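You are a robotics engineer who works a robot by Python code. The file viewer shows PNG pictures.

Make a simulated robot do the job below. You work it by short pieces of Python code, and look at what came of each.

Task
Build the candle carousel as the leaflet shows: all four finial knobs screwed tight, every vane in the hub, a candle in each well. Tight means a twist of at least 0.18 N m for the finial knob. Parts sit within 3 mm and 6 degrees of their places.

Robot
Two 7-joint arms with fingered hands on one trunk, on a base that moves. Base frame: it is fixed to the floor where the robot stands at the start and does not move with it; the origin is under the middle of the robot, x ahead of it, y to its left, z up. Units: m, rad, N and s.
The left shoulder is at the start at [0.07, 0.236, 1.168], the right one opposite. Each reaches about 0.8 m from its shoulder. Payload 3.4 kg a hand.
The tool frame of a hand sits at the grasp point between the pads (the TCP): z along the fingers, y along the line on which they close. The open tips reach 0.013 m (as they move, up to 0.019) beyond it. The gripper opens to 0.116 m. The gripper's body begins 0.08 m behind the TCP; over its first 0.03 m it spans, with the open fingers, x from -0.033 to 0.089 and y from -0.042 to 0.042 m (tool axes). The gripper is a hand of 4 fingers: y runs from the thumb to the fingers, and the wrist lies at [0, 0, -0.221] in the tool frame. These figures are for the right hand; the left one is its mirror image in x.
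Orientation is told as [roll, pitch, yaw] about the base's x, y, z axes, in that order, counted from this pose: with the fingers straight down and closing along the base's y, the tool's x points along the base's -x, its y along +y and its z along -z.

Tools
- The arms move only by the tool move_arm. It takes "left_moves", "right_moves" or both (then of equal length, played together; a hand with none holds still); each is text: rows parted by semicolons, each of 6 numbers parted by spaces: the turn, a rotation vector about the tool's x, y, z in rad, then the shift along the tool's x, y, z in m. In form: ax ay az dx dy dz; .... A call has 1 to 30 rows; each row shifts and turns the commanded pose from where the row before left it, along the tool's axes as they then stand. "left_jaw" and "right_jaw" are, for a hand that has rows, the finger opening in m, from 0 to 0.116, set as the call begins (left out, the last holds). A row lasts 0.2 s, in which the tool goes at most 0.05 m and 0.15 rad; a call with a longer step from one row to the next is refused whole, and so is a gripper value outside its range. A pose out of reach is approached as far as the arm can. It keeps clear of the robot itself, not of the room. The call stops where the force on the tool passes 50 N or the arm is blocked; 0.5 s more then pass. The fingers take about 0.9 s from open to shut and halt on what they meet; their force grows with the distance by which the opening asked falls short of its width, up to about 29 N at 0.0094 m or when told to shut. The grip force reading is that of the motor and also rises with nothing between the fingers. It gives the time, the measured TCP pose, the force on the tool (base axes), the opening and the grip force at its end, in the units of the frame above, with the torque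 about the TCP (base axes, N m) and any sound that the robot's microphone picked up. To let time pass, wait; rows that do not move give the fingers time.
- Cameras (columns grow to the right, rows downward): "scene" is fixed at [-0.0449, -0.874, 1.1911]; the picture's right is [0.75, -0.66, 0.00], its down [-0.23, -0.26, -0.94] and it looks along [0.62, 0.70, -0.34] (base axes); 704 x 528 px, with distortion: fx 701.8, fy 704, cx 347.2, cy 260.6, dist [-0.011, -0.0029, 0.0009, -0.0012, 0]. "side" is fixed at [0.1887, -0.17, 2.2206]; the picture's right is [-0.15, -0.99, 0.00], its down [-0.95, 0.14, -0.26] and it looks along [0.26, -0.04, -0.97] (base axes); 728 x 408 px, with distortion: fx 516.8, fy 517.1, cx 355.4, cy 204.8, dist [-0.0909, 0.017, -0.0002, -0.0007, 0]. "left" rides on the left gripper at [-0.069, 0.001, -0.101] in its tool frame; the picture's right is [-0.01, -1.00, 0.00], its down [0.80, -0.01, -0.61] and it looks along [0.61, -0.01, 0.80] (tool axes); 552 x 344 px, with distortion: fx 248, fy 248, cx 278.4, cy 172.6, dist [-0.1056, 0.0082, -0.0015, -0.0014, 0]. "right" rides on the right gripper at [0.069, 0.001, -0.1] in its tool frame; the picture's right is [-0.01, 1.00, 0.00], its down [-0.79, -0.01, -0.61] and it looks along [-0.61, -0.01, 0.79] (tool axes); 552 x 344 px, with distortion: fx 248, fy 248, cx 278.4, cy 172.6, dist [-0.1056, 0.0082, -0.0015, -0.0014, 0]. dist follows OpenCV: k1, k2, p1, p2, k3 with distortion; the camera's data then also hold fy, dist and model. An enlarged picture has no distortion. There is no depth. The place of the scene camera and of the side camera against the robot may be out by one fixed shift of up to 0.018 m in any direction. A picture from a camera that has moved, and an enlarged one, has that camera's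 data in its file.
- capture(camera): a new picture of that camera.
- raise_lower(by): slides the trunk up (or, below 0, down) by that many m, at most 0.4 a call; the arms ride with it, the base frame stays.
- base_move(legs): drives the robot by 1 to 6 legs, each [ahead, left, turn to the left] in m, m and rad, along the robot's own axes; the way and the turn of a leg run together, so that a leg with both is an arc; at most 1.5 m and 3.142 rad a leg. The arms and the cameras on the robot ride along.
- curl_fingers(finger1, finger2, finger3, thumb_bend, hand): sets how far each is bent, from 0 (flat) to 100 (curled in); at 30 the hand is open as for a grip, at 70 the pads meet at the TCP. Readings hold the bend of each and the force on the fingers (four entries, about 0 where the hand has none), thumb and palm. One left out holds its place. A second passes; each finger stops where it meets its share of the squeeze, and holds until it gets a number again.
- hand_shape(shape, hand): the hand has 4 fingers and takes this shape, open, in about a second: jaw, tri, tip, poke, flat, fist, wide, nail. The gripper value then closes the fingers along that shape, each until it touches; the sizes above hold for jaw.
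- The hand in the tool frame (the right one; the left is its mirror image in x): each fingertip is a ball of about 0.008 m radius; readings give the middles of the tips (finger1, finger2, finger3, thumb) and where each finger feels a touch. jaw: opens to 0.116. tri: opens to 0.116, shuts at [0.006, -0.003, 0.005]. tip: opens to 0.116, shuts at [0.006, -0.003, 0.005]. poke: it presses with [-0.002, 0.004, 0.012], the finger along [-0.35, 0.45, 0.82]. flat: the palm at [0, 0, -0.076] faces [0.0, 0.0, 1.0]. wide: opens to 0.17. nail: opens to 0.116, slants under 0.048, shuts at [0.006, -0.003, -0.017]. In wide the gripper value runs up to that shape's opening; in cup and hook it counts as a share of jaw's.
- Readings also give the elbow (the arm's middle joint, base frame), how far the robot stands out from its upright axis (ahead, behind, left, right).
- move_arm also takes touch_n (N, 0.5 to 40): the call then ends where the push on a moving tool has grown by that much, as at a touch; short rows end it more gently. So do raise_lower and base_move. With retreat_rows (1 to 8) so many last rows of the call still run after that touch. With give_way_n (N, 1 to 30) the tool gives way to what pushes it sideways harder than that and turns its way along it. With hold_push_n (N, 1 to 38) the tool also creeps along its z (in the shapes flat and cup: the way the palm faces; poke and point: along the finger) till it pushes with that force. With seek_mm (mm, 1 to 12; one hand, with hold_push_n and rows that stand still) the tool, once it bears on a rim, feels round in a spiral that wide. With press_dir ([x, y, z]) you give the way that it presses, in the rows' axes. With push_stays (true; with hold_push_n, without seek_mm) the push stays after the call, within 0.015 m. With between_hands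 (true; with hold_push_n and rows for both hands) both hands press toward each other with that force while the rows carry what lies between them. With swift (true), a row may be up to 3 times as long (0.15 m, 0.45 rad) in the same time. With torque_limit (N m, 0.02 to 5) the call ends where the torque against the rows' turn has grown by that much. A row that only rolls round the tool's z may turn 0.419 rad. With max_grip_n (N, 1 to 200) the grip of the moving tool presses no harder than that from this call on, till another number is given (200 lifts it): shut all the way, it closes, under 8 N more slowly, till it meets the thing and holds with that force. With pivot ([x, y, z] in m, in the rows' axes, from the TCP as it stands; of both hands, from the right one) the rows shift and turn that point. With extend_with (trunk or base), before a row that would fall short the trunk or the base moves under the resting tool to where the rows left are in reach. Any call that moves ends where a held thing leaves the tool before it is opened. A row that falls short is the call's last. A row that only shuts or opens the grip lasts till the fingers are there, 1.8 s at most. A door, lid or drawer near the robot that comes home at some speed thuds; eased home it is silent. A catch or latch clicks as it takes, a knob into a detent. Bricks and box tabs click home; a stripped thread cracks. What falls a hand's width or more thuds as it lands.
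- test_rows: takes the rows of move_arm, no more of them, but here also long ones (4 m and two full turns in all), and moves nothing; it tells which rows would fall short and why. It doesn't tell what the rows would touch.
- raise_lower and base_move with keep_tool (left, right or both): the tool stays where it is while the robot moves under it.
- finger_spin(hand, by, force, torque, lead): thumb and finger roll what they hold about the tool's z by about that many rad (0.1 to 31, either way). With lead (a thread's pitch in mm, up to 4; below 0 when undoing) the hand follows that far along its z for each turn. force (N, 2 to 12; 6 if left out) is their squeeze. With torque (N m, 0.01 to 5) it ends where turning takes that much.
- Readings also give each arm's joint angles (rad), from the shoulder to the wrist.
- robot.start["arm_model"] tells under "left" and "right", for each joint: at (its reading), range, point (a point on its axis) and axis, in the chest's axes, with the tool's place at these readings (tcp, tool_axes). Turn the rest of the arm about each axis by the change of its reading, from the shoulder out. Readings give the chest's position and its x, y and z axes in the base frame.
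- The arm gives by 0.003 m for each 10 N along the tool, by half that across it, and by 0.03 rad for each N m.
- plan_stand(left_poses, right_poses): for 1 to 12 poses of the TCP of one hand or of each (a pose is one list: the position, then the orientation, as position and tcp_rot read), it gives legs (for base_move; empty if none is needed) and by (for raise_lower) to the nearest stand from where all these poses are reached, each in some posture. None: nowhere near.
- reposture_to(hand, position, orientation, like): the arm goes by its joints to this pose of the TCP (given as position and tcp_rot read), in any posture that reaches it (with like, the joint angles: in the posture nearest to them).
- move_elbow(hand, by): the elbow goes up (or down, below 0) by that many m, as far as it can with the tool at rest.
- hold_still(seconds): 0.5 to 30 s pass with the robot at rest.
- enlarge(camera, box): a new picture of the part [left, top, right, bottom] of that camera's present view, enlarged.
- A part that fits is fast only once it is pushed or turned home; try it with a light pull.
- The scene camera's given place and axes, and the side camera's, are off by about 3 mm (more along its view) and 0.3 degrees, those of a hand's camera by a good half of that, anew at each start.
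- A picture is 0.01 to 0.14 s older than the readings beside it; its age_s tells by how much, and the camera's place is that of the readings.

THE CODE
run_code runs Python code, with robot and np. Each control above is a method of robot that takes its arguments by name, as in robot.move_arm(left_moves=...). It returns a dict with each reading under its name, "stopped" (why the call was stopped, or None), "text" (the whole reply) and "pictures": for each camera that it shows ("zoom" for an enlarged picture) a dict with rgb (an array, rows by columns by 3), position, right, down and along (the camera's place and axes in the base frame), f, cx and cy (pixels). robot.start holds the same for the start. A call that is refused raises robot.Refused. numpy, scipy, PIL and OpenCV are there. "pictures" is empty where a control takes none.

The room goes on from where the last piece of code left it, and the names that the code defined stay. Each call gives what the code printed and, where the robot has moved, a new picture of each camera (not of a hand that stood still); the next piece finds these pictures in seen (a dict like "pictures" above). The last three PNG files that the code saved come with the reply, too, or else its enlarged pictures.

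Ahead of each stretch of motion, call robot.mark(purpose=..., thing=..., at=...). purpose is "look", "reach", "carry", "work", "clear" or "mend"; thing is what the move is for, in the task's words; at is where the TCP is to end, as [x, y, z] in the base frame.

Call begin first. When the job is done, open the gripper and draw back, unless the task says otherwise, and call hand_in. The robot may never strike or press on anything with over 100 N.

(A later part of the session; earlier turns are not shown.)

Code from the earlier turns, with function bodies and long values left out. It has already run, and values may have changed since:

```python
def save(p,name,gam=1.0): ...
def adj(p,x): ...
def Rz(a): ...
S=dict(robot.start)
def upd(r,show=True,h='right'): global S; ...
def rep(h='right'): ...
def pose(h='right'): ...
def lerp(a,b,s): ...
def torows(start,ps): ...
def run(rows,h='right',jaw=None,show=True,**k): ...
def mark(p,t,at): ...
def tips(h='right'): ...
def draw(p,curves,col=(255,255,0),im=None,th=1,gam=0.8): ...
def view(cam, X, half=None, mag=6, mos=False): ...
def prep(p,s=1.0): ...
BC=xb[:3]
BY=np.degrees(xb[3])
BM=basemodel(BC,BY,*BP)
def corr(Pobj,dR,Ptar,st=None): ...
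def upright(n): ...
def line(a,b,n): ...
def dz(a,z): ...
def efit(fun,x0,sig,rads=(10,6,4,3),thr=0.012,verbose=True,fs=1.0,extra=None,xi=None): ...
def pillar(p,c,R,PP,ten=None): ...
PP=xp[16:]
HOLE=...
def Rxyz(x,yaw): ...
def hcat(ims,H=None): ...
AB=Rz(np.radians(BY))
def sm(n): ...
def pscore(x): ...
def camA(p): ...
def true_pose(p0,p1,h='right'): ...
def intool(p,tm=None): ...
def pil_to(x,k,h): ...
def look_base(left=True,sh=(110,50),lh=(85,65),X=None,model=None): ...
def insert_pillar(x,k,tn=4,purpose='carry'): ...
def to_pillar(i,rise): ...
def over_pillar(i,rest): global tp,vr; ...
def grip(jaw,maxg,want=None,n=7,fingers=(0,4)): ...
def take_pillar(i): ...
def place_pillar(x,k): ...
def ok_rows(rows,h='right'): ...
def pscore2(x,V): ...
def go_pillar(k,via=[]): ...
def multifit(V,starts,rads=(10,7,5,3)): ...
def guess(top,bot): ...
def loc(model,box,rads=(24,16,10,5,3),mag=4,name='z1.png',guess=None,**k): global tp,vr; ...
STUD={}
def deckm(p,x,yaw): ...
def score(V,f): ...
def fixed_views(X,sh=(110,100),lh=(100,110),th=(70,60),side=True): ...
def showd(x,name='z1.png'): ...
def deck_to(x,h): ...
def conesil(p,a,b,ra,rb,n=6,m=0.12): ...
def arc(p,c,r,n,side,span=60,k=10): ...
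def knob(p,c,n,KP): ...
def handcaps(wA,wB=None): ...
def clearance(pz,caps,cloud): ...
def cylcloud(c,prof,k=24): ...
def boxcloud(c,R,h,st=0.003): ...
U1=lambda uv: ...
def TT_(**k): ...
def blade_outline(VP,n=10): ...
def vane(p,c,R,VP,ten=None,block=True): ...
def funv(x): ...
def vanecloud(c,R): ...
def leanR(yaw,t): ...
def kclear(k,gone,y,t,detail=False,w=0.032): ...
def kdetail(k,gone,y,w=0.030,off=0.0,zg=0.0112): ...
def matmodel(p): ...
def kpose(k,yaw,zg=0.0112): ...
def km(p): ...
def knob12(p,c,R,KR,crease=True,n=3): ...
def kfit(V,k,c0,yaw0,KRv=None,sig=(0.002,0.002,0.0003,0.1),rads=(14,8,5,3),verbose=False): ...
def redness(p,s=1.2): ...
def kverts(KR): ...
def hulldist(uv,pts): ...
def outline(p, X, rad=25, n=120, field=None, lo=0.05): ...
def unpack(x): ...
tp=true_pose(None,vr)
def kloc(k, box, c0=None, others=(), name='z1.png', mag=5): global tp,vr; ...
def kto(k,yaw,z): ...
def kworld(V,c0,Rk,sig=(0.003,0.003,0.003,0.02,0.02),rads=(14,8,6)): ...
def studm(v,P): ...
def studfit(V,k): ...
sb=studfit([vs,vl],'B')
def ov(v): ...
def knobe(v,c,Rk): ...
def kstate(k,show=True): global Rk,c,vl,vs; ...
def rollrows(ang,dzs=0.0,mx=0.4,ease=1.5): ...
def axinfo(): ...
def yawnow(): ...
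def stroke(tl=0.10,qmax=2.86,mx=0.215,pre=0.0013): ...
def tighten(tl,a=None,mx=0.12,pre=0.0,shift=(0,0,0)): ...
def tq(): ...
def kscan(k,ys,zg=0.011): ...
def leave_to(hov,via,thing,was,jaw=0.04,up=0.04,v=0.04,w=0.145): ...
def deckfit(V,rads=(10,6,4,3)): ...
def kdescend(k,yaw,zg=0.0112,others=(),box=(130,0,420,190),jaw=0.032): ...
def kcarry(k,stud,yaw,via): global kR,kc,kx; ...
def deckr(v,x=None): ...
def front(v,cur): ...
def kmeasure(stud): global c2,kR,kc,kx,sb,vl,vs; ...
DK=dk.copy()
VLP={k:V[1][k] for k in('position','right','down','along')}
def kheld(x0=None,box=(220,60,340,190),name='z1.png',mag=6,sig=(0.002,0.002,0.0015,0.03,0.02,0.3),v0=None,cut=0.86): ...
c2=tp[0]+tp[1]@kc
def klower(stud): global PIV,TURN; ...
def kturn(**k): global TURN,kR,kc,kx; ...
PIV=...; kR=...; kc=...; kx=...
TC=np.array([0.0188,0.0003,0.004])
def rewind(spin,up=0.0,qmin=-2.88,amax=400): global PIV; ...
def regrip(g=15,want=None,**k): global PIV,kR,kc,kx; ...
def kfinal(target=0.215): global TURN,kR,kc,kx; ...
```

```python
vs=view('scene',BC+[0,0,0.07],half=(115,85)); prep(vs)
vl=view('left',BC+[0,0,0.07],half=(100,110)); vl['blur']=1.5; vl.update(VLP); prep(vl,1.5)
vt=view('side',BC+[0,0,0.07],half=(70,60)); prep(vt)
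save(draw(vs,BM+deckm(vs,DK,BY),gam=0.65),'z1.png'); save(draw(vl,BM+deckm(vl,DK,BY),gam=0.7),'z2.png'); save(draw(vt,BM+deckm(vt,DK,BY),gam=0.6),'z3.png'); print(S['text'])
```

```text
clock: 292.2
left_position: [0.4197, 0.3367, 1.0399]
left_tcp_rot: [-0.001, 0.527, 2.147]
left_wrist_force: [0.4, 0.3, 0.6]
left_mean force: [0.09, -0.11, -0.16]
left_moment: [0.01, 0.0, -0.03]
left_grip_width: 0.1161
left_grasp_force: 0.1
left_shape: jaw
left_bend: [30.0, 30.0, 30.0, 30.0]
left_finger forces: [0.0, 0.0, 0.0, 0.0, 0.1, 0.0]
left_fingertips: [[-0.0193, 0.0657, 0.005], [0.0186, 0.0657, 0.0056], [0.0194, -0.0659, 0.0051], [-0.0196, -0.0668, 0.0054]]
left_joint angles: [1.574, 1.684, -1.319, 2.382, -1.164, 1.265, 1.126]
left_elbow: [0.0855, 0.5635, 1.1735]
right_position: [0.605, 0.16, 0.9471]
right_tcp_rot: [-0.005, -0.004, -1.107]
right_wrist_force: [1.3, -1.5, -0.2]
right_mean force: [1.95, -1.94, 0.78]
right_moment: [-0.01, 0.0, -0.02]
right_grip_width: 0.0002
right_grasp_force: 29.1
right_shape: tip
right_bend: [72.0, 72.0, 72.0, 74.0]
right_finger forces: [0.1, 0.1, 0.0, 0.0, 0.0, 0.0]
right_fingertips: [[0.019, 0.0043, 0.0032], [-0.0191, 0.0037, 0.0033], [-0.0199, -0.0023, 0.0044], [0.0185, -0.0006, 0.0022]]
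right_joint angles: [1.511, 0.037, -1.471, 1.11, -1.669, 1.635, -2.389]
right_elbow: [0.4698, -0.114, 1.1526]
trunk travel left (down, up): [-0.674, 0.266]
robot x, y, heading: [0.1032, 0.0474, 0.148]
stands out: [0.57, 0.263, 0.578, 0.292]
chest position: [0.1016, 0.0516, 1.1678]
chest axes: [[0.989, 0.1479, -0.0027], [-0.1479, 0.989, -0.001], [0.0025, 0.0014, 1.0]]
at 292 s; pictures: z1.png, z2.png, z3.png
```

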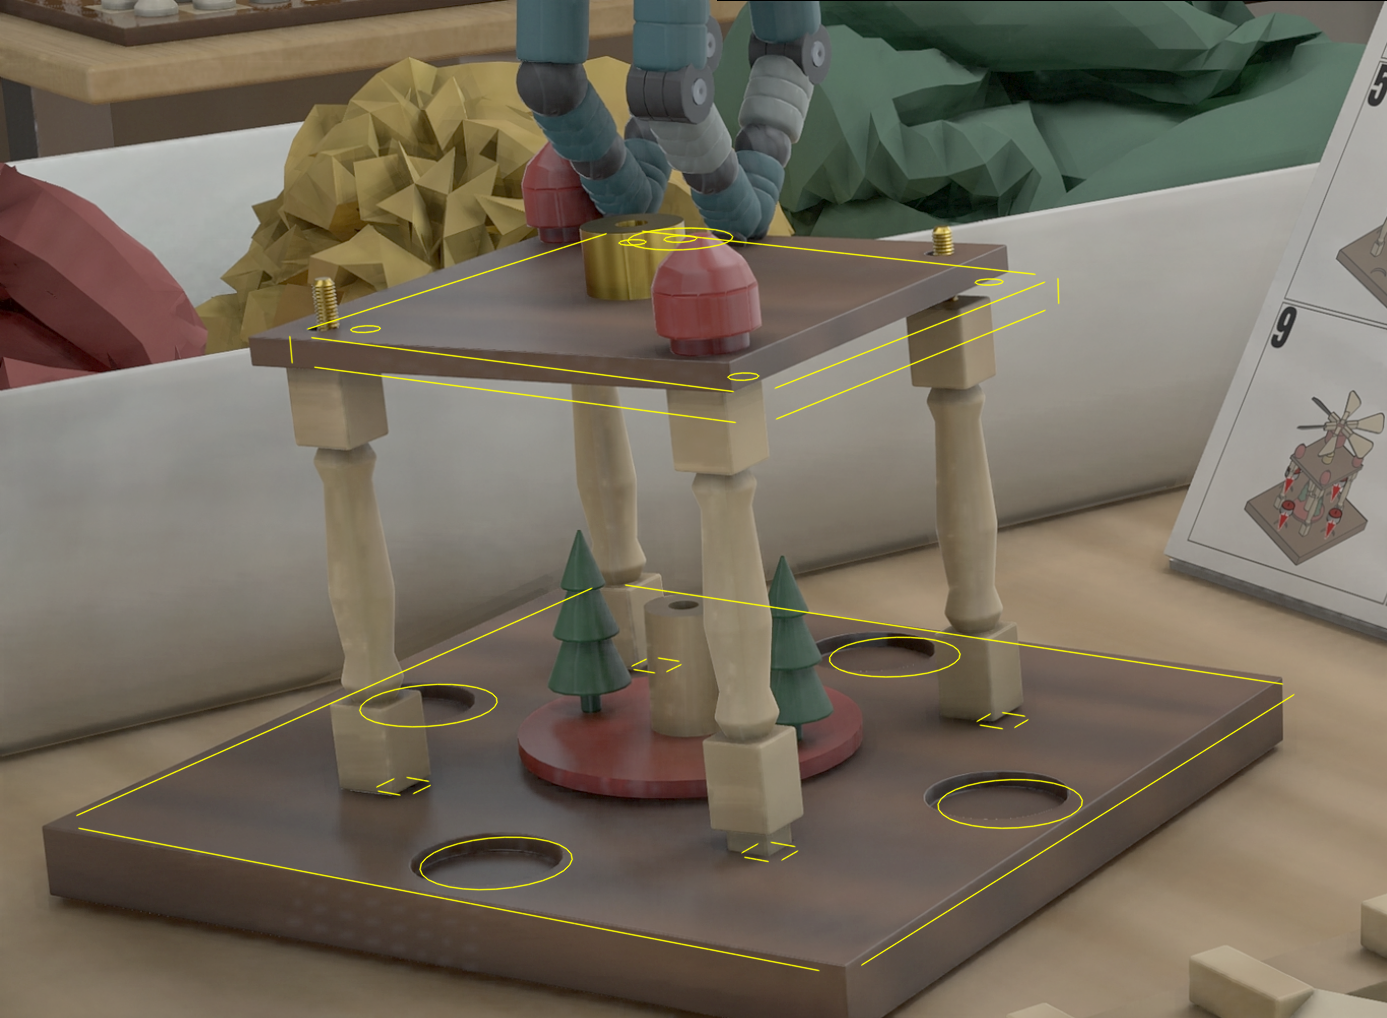

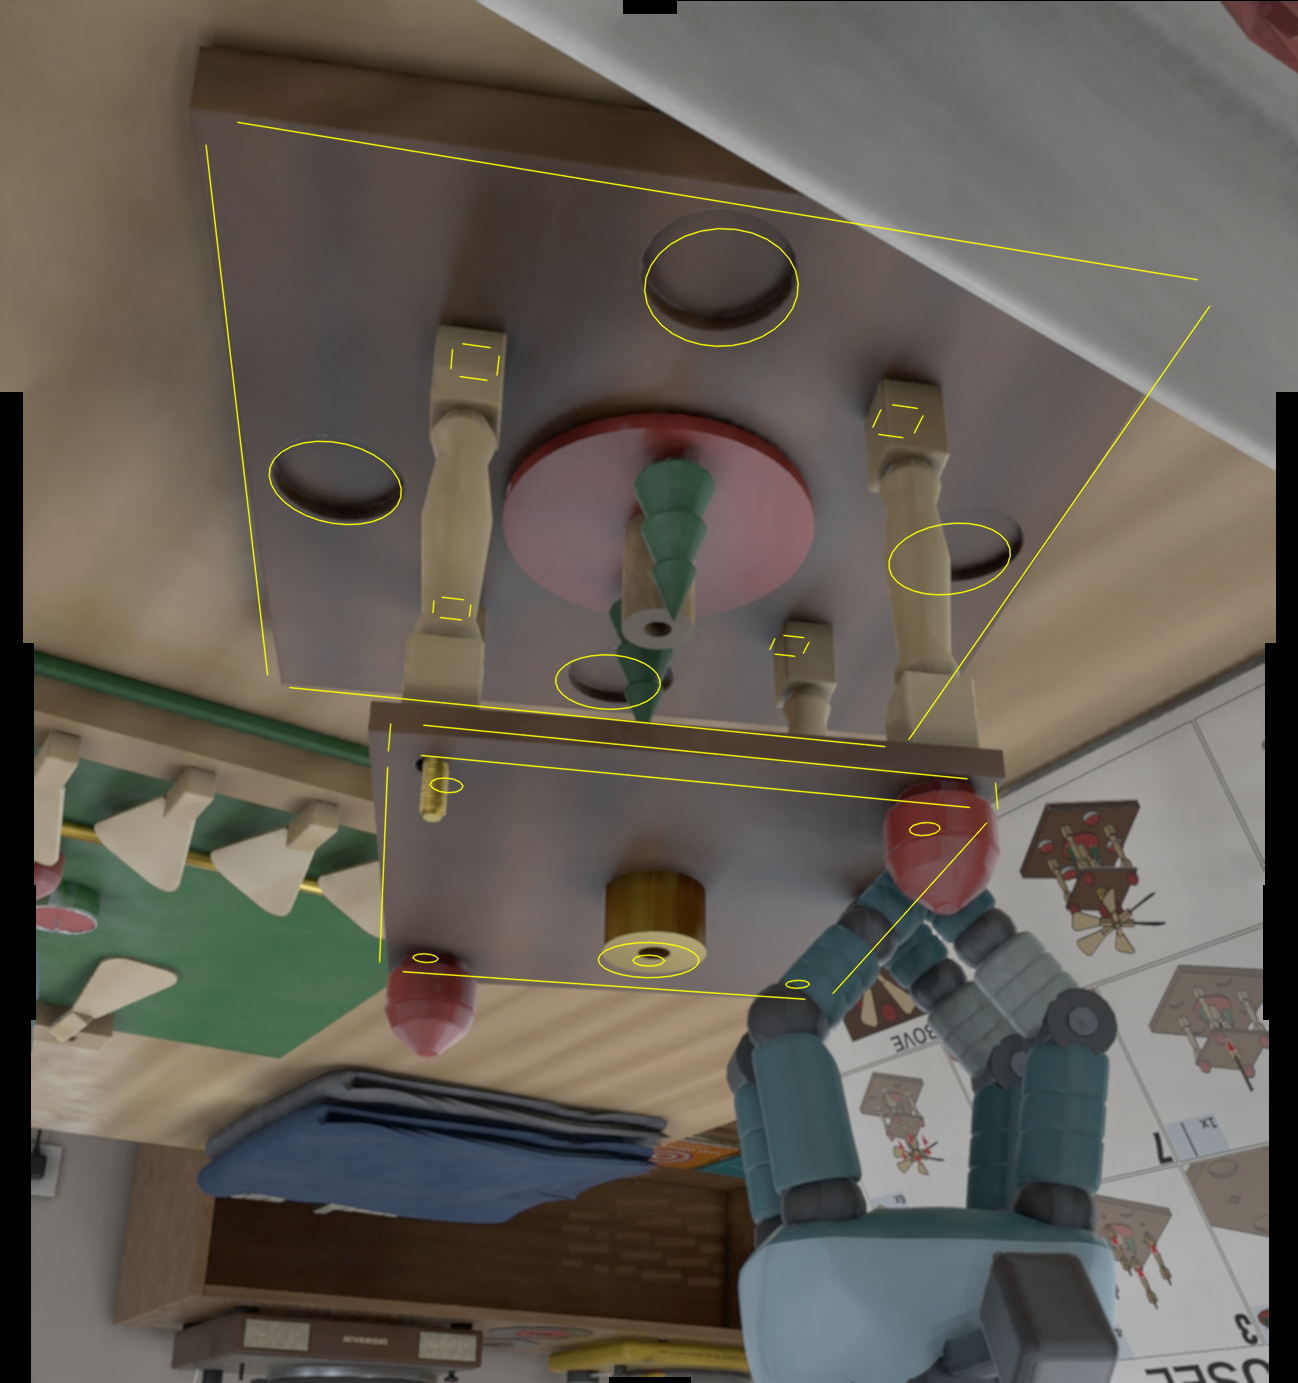

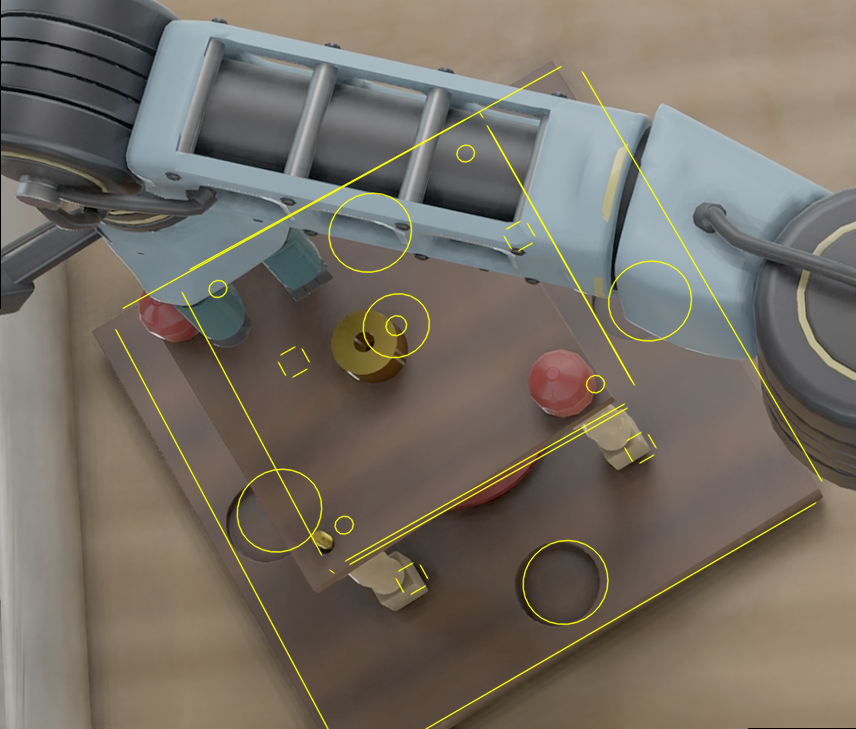

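```python
BM0=[c.copy() for c in BM]; BC0=BC.copy(); BY0=BY; HOLE0={k:v.copy() for k,v in HOLE.items()}
def basem(x): A=Rz(x[2]); return [BC0+[x[0],x[1],0]+(c-BC0)@A.T for c in BM0]
print([len(c) for c in BM0])
def basefit(V,x0,rads=(14,8,5,3)):
    x=efit(lambda x:[(v,basem(x)) for v in V],np.array(x0,float),[0.005,0.005,0.05],rads=rads,verbose=False); print('base',np.round(1000*x[:2],2),round(np.degrees(x[2]),2),score(V,lambda v:basem(x))); return x
bx=basefit([vs,vl],[-0.001,0.006,0.03],rads=(20,12,8,5,3))
save(hcat([draw(v,basem(bx),gam=0.65) for v in(vs,vl)],800),'z1.png')
st=pose(); d=-st[1][:,0]*0.0125; d[2]=0
rows=torows(st,[(st[0]+d*s,st[1]) for s in sm(10)])+[np.zeros(6)]*2
mark('mend','frame of the carousel',st[0]+d); run(rows); print(S.get('right_mean force')); tips()
vs=view('scene',BC+[0,0,0.07],half=(115,85)); prep(vs); save(draw(vs,basem(bx),gam=0.65),'z2.png')
```

```text
[5, 5, 5, 5, 5, 5, 5, 5, 5, 5, 5, 5, 5, 5, 5, 5, 30, 30, 30, 30, 30, 30, 30, 30]
base [-1.54  5.95] 1.79 [0.67, 0.49]
t 294.9 stop: None | p [0.6109, 0.1493, 0.9484] rpy [ -0.3  -0.2 -63.3] F [0.4, 0.4, -0.3] M [0.01, 0.01, 0.0] w 0.0002 g 28.8
   >> right joints allow a turn about the tool's z of: [5.411, -0.524]
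[0.2, 0.19, 0.15]
tips tool [[0.0191, 0.0052, 0.0039], [-0.0184, 0.0042, 0.0052], [-0.0199, -0.0023, 0.0044], [0.0192, 0.0002, 0.0013]] forces [0.0, 0.0, 0.0, 0.0, 0.0, 0.1]
at 295 s; pictures: scene, right, side, z1.png, z2.png
```

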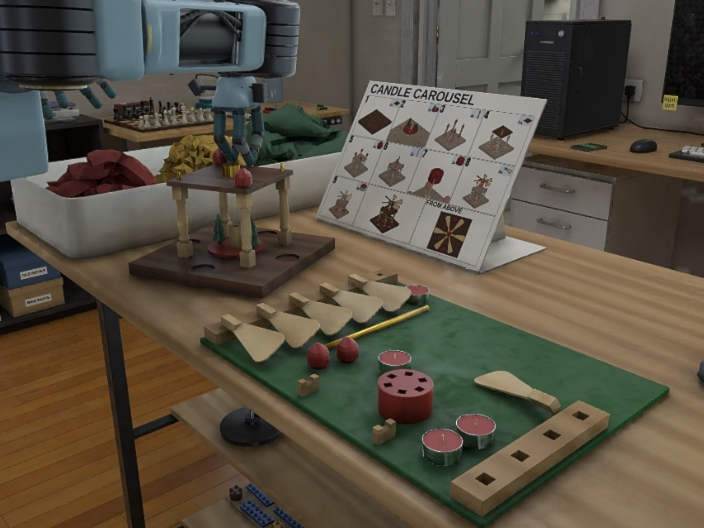

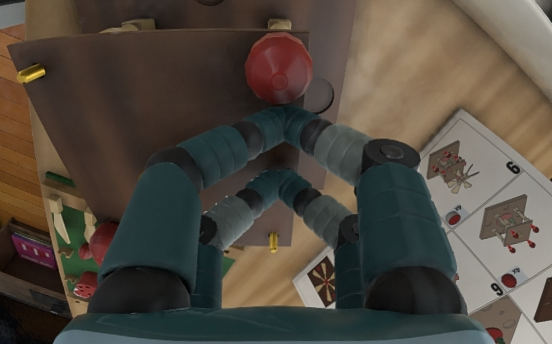

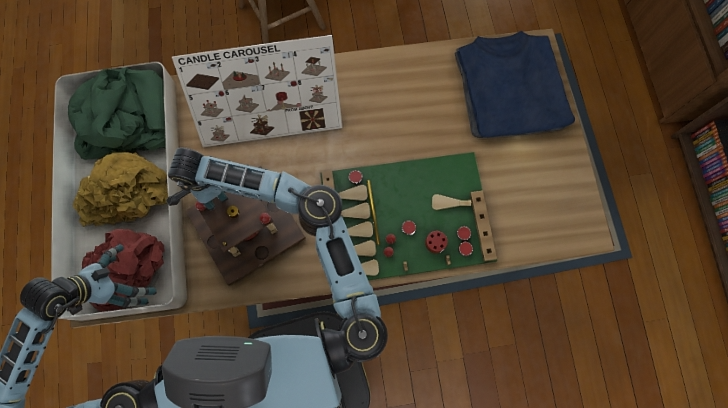

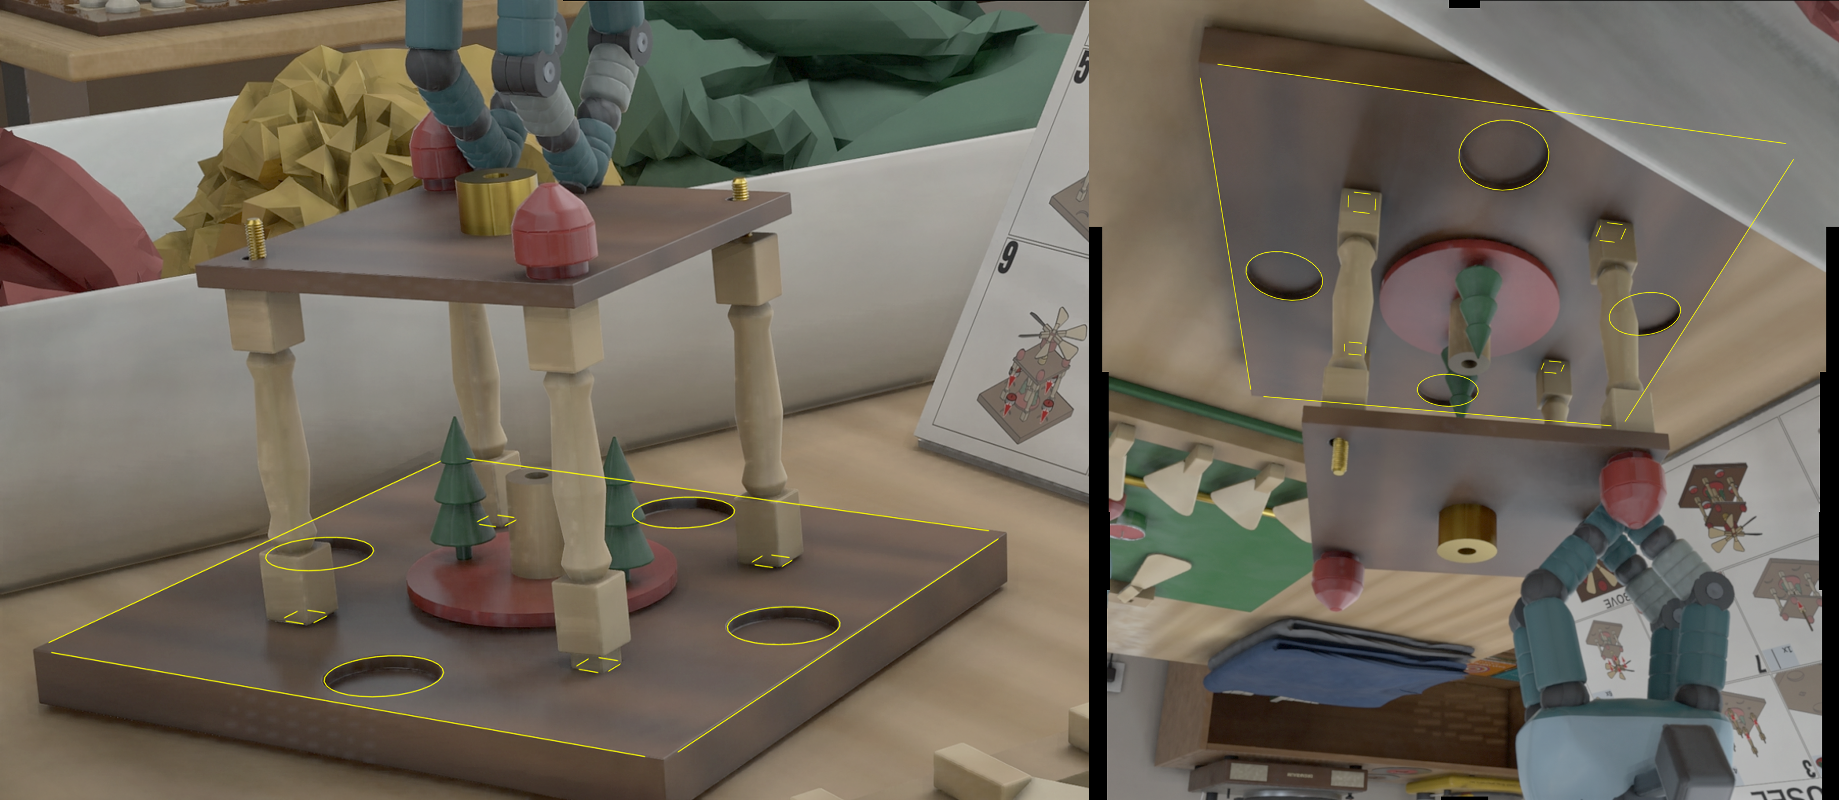

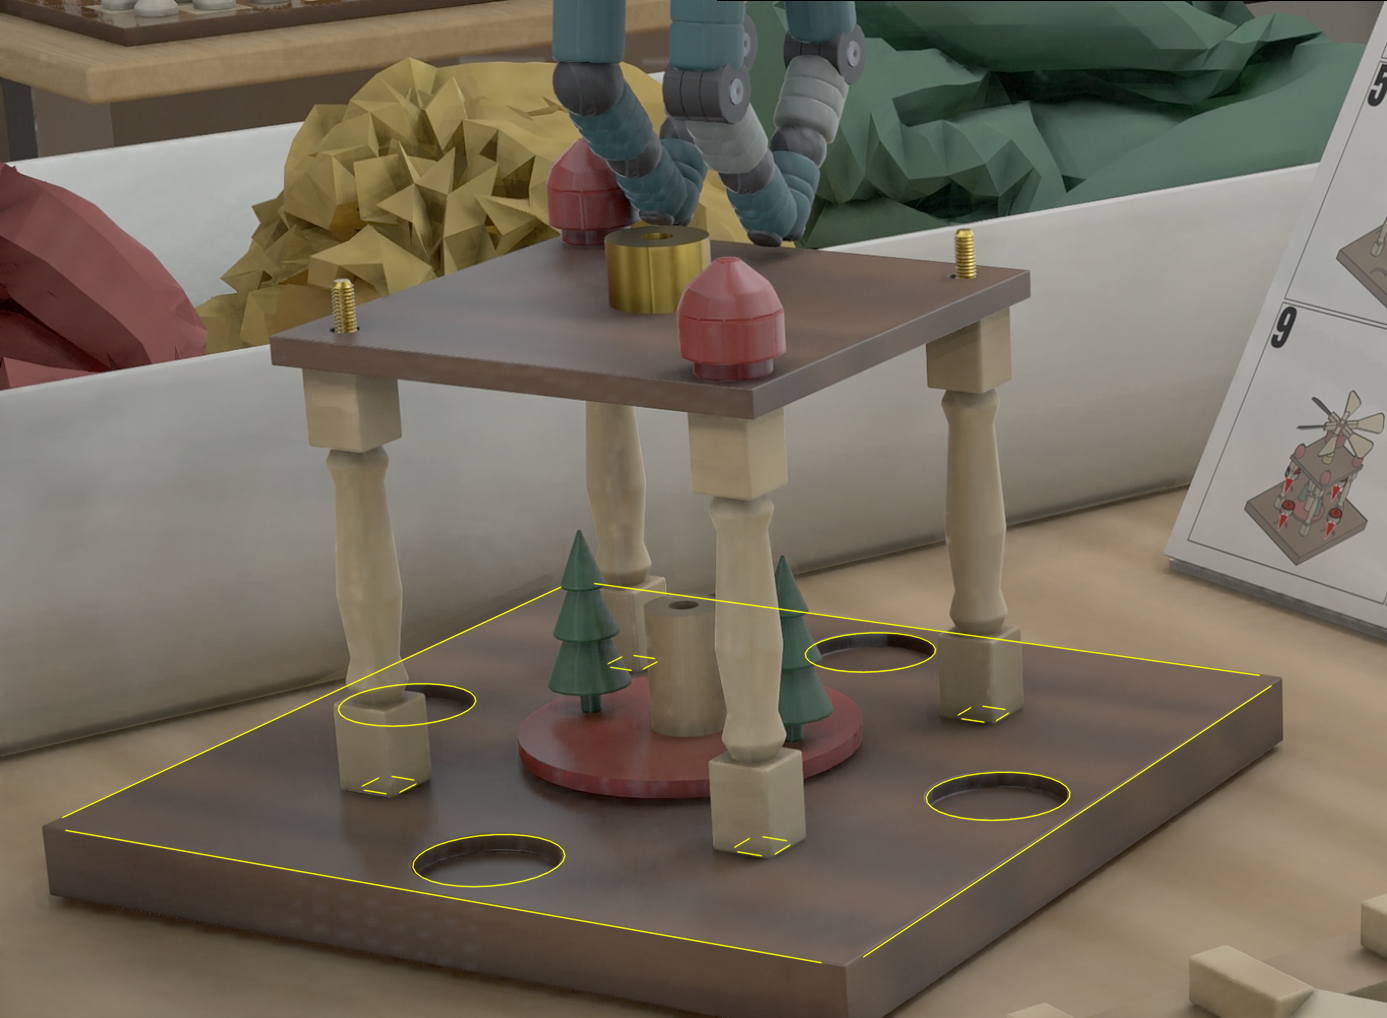

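```python
def setbase(bx):
    global BM,BC,BY,AB,HOLE
    BM=basem(bx); BC=BC0+[bx[0],bx[1],0]; BY=BY0+np.degrees(bx[2]); AB=Rz(np.radians(BY))
    HOLE={k:BC+Rz(bx[2])@(v-BC0) for k,v in HOLE0.items()}
print(HOLE0,PP)
vl=view('left',BC+[0,0,0.07],half=(100,110)); vl['blur']=1.5; vl.update(VLP); prep(vl,1.5)
vt=view('side',BC+[0,0,0.07],half=(70,60)); prep(vt)
def jointfit(bx0,rads=(6,4,3)):
    x=efit(lambda x:[(vs,basem(x[:3])),(vt,basem(x[:3])),(adj(vl,x[3:]),basem(x[:3]))],np.r_[bx0,np.zeros(6)],[0.003,0.003,0.03]+[0.0005]*3+[0.001]*3,rads=rads); return x
x=jointfit(bx); bx=x[:3]; vl=adj(vl,x[3:]); prep(vl,1.5); setbase(bx); VLP={k:vl[k] for k in('position','right','down','along')}
DK=np.r_[BC[:2],0.9294,0,0,0]; dk=deckfit([vs,vl]); DK=dk.copy()
for k in STUD: STUD[k]=np.r_[HOLE[k][:2],0.9423]
def pilm(v,k,x=np.zeros(5)): return pillar(v,HOLE[k]+x[:3],Rxyz(np.r_[x[3:],0],BY),PP)
for k in 'ABCD':
    x=efit(lambda x:[(v,pilm(v,k,x)) for v in(vs,vl)],np.zeros(5),[0.001]*3+[0.02]*2,rads=(6,4,3),verbose=False); print(k,np.round(1000*x[:3],2),np.round(np.degrees(x[3:]),2))
save(draw(vs,BM+deckm(vs,DK,BY)+sum([pilm(vs,k) for k in 'ABCD'],[]),gam=0.65),'z1.png'); save(draw(vl,BM+deckm(vl,DK,BY)+sum([pilm(vl,k) for k in 'ABCD'],[]),gam=0.7),'z2.png'); print(BC,BY)
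```

```text
{'A': array([0.4867, 0.1334, 0.8007]), 'B': array([0.5326, 0.0222, 0.8007]), 'C': array([0.5979, 0.1793, 0.8007]), 'D': array([0.6438, 0.0681, 0.8007])} [0.009  0.024  0.0974 0.1204 0.0028 0.0009]
fit n 614 med|r| 0.45 inl 0.85 x [-0.0013  0.0064  0.0293 -0.0003  0.0009 -0.0002 -0.     -0.0005  0.    ] sd [0.0001 0.0001 0.0006 0.0003 0.0002 0.0003 0.0006 0.0006 0.0006]
deck [-1.35  0.37  0.15] [ 0.01 -0.01  0.55] [0.83, 0.59]
A [-0.47  0.22  0.26] [-0.09 -0.15]
B [-0.18  0.32  0.46] [-0.2   0.03]
C [-0.41  0.33  0.55] [0.44 0.13]
D [-0.04  0.32  0.55] [-0.14 -0.12]
[0.5639 0.1071 0.8007] 24.108395622658566
at 295 s; pictures: z1.png, z2.png
```

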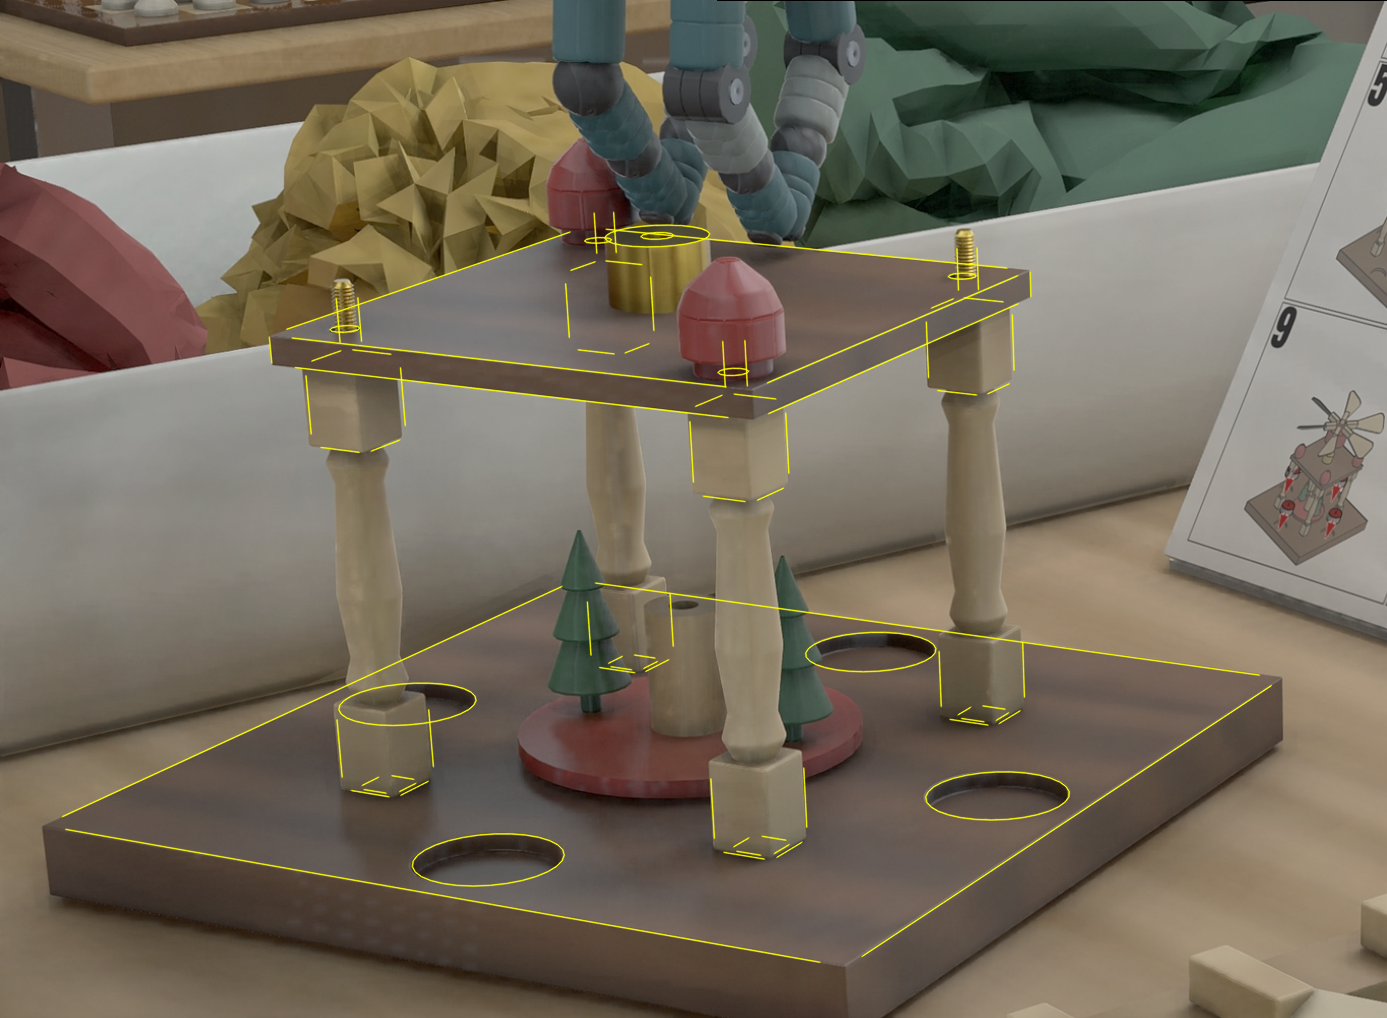

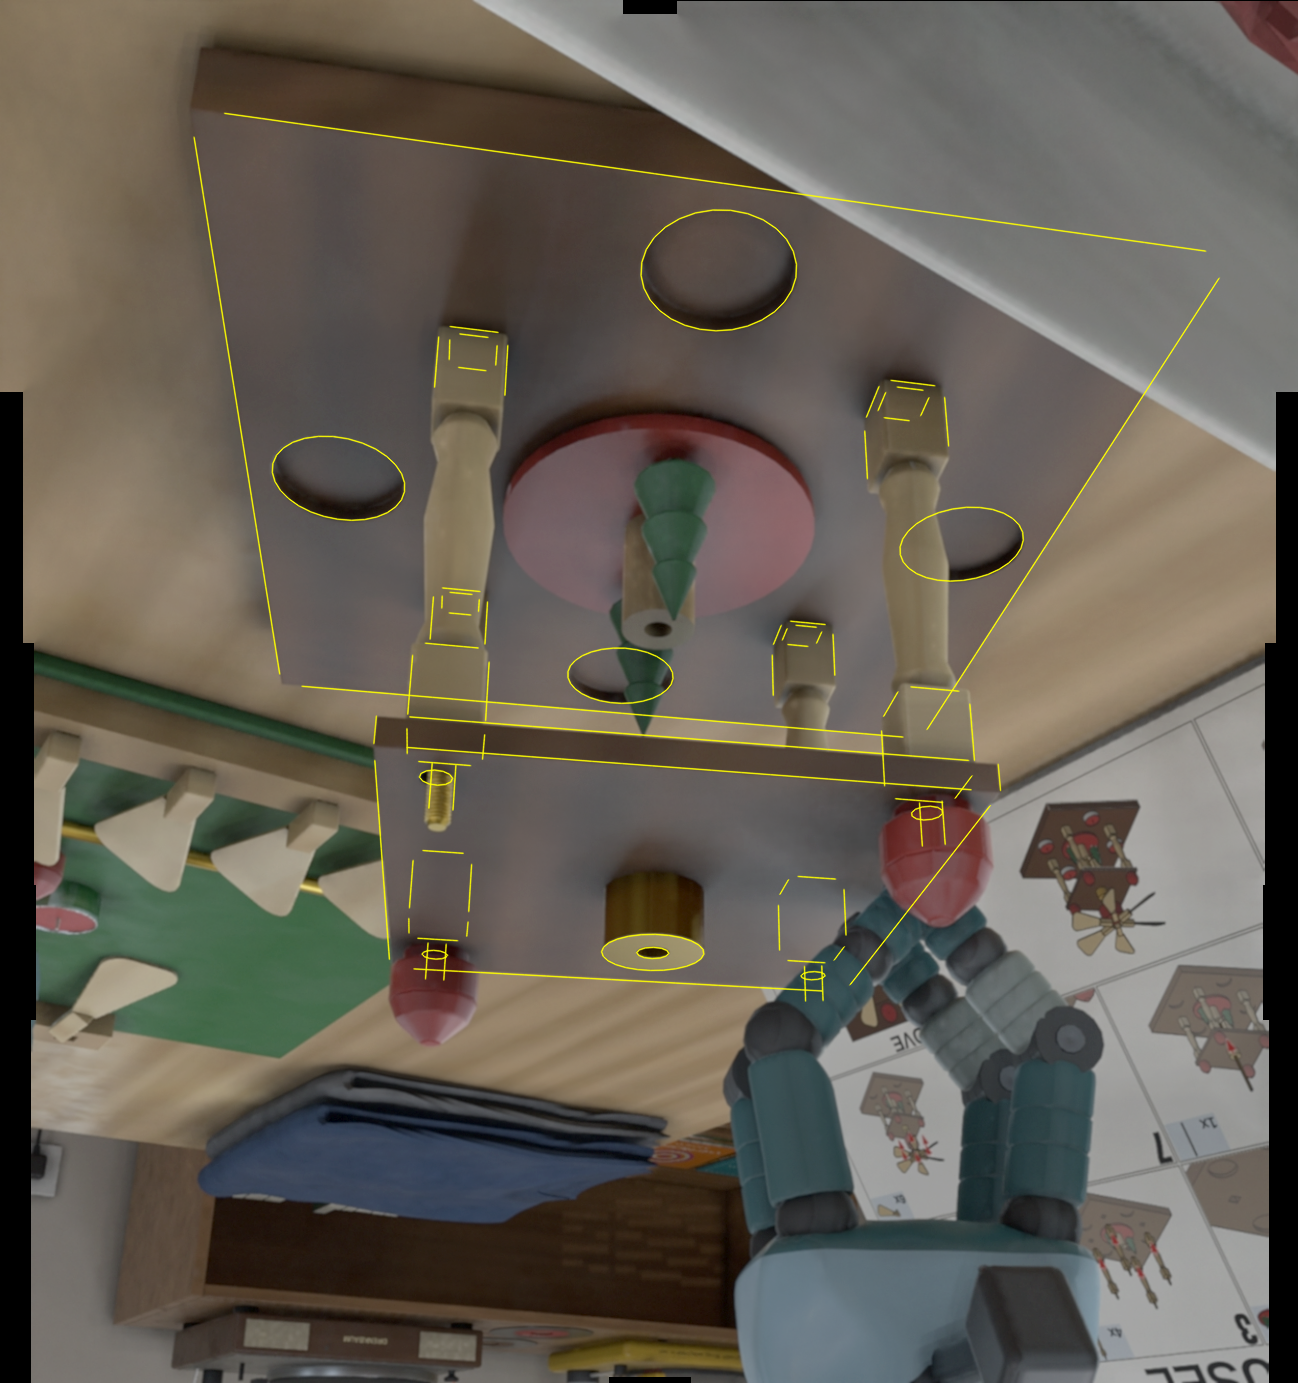

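```python
kx,kc,kR=kheld([0.043,0.001,0.006],box=(225,10,335,130),name='z3.png',cut=1.1,sig=(0.003,0.003,0.002,0.02,0.02,0.3))
TC=np.array([0.0184,0.0005,0.0048])
def recentre(n=7,jaw=None,lead=0):
    st=pose(); K=st[0]+st[1]@kx[:3]; sp=(np.degrees(kx[5])-15+15)%30-15
    R=Rz(np.radians(sp))@st[1]; g=(K-R@TC,R)
    rows=[np.zeros(6)]*lead+torows(st,[lerp(st,g,s) for s in sm(n)]); print('turn',round(sp,1),'shift',np.round(1000*(g[0]-st[0]),1))
    run(rows,jaw=jaw,touch_n=None) if False else run(rows,jaw=jaw)
if kx[0]>0.035 and abs(kx[1])<0.004 and 0.003<kx[2]<0.009:
    mark('mend','finial knob',pose()[0]+pose()[1]@(kx[:3]-TC)); recentre(jaw=0.036,lead=1)
    kx,kc,kR=kheld(TC,name='z2.png',cut=1.1,sig=(0.002,0.002,0.002,0.01,0.01,0.3))
```

```text
knob band in tool [42.47  0.81  4.6 ] tilt y,x, spin [  0.1  -0.2 -11.3] n 100 cost 15.7
turn 3.7 shift [-9.5 22.2  0.1]
t 297.7 stop: None | p [0.6012, 0.1726, 0.9478] rpy [ -0.3  -0.2 -59.8] F [0.6, -0.3, -0.1] M [0.03, 0.0, -0.01] w 0.0363 g 0.1
   >> right joints allow a turn about the tool's z of: [5.411, -0.524]
knob band in tool [18.44  0.64  5.47] tilt y,x, spin [ -0.2   0.2 -15. ] n 83 cost 13.5
at 298 s; pictures: scene, right, side, z3.png, z2.png
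```

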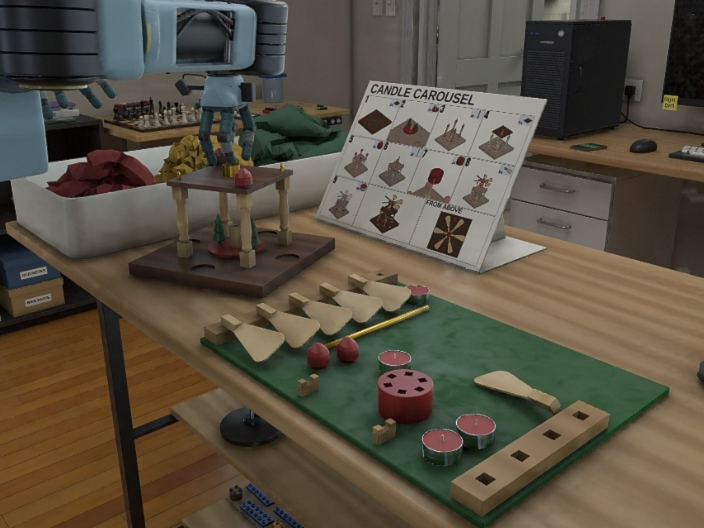

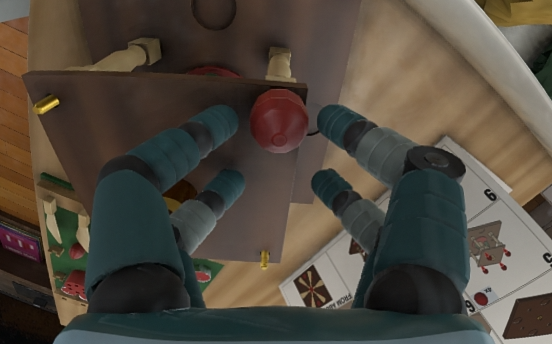

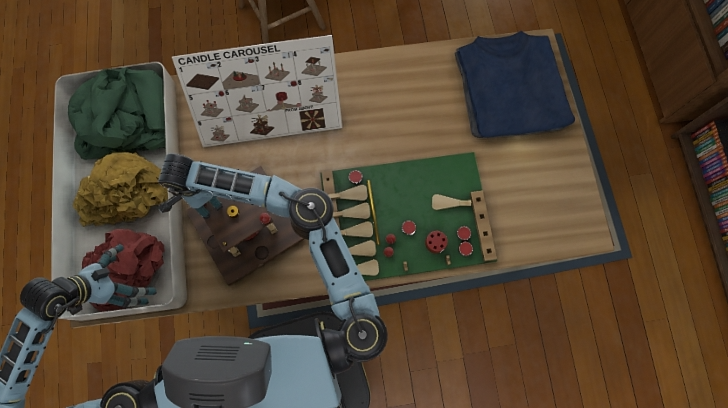

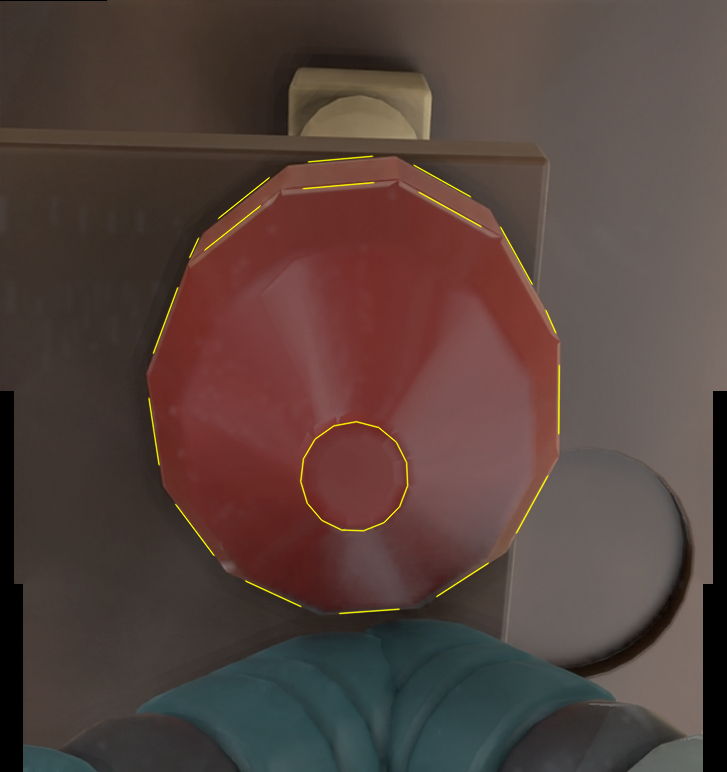

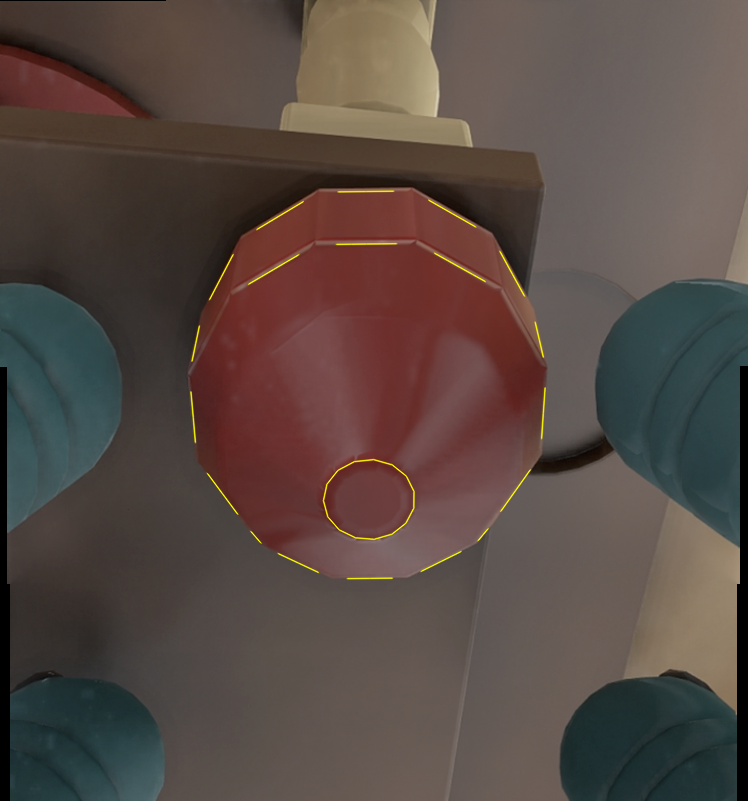

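```python
def kseat(tl=0.09):
    global TURN,kx,kc,kR
    fast=np.radians(max(0,1095-TURN)); n=min(24,int(fast/0.148))
    seq=[0.07]+[0.148]*n+[0.12]; seq+=[0.09]*(30-len(seq))
    for rep_ in range(3):
        room=2.7-S['right_joint angles'][6]; seq=[a for a,c in zip(seq,np.cumsum(seq)) if c<room]
        if not seq: print('no room left'); break
        rows=[np.array([0,0,a,0,0,a/6283.]) for a in seq]
        if rep_==0:
            for r in rows[:2]: r[5]+=0.0006
        y0=yawnow(); r=run(rows,pivot=PIV.tolist(),torque_limit=tl if rep_==0 else tl-0.03); TURN+=(y0-yawnow())%360
        print('   torque',round(tq(),3),'total turn',round(TURN))
        if r['stopped'] or tq()>0.08: break
        seq=[0.09]*25
    tips(); kx,kc,kR=kheld(kx,name='z2.png'); return r
PIV=np.r_[kx[:2],0.004]; mark('work','finial knob',pose()[0]+pose()[1]@PIV)
if grip(0.0,16,n=1): kseat()
kstate('C')
```

```text
t 301.5 stop: None | p [0.6016, 0.1722, 0.9484] rpy [ -0.3  -0.2 -59.8] F [0.0, 0.6, -0.5] M [-0.03, -0.02, 0.0] w 0.0126 g 6.9
tips tool [[0.0196, 0.0169, 0.0036], [-0.0194, 0.0071, 0.0036], [-0.0184, -0.0047, 0.0038], [0.0195, -0.0152, 0.0042]] forces [4.9, 0.1, 0.1, 0.1, 3.9, 0.0]
at 302 s; pictures: scene, right, side, z1.png
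```

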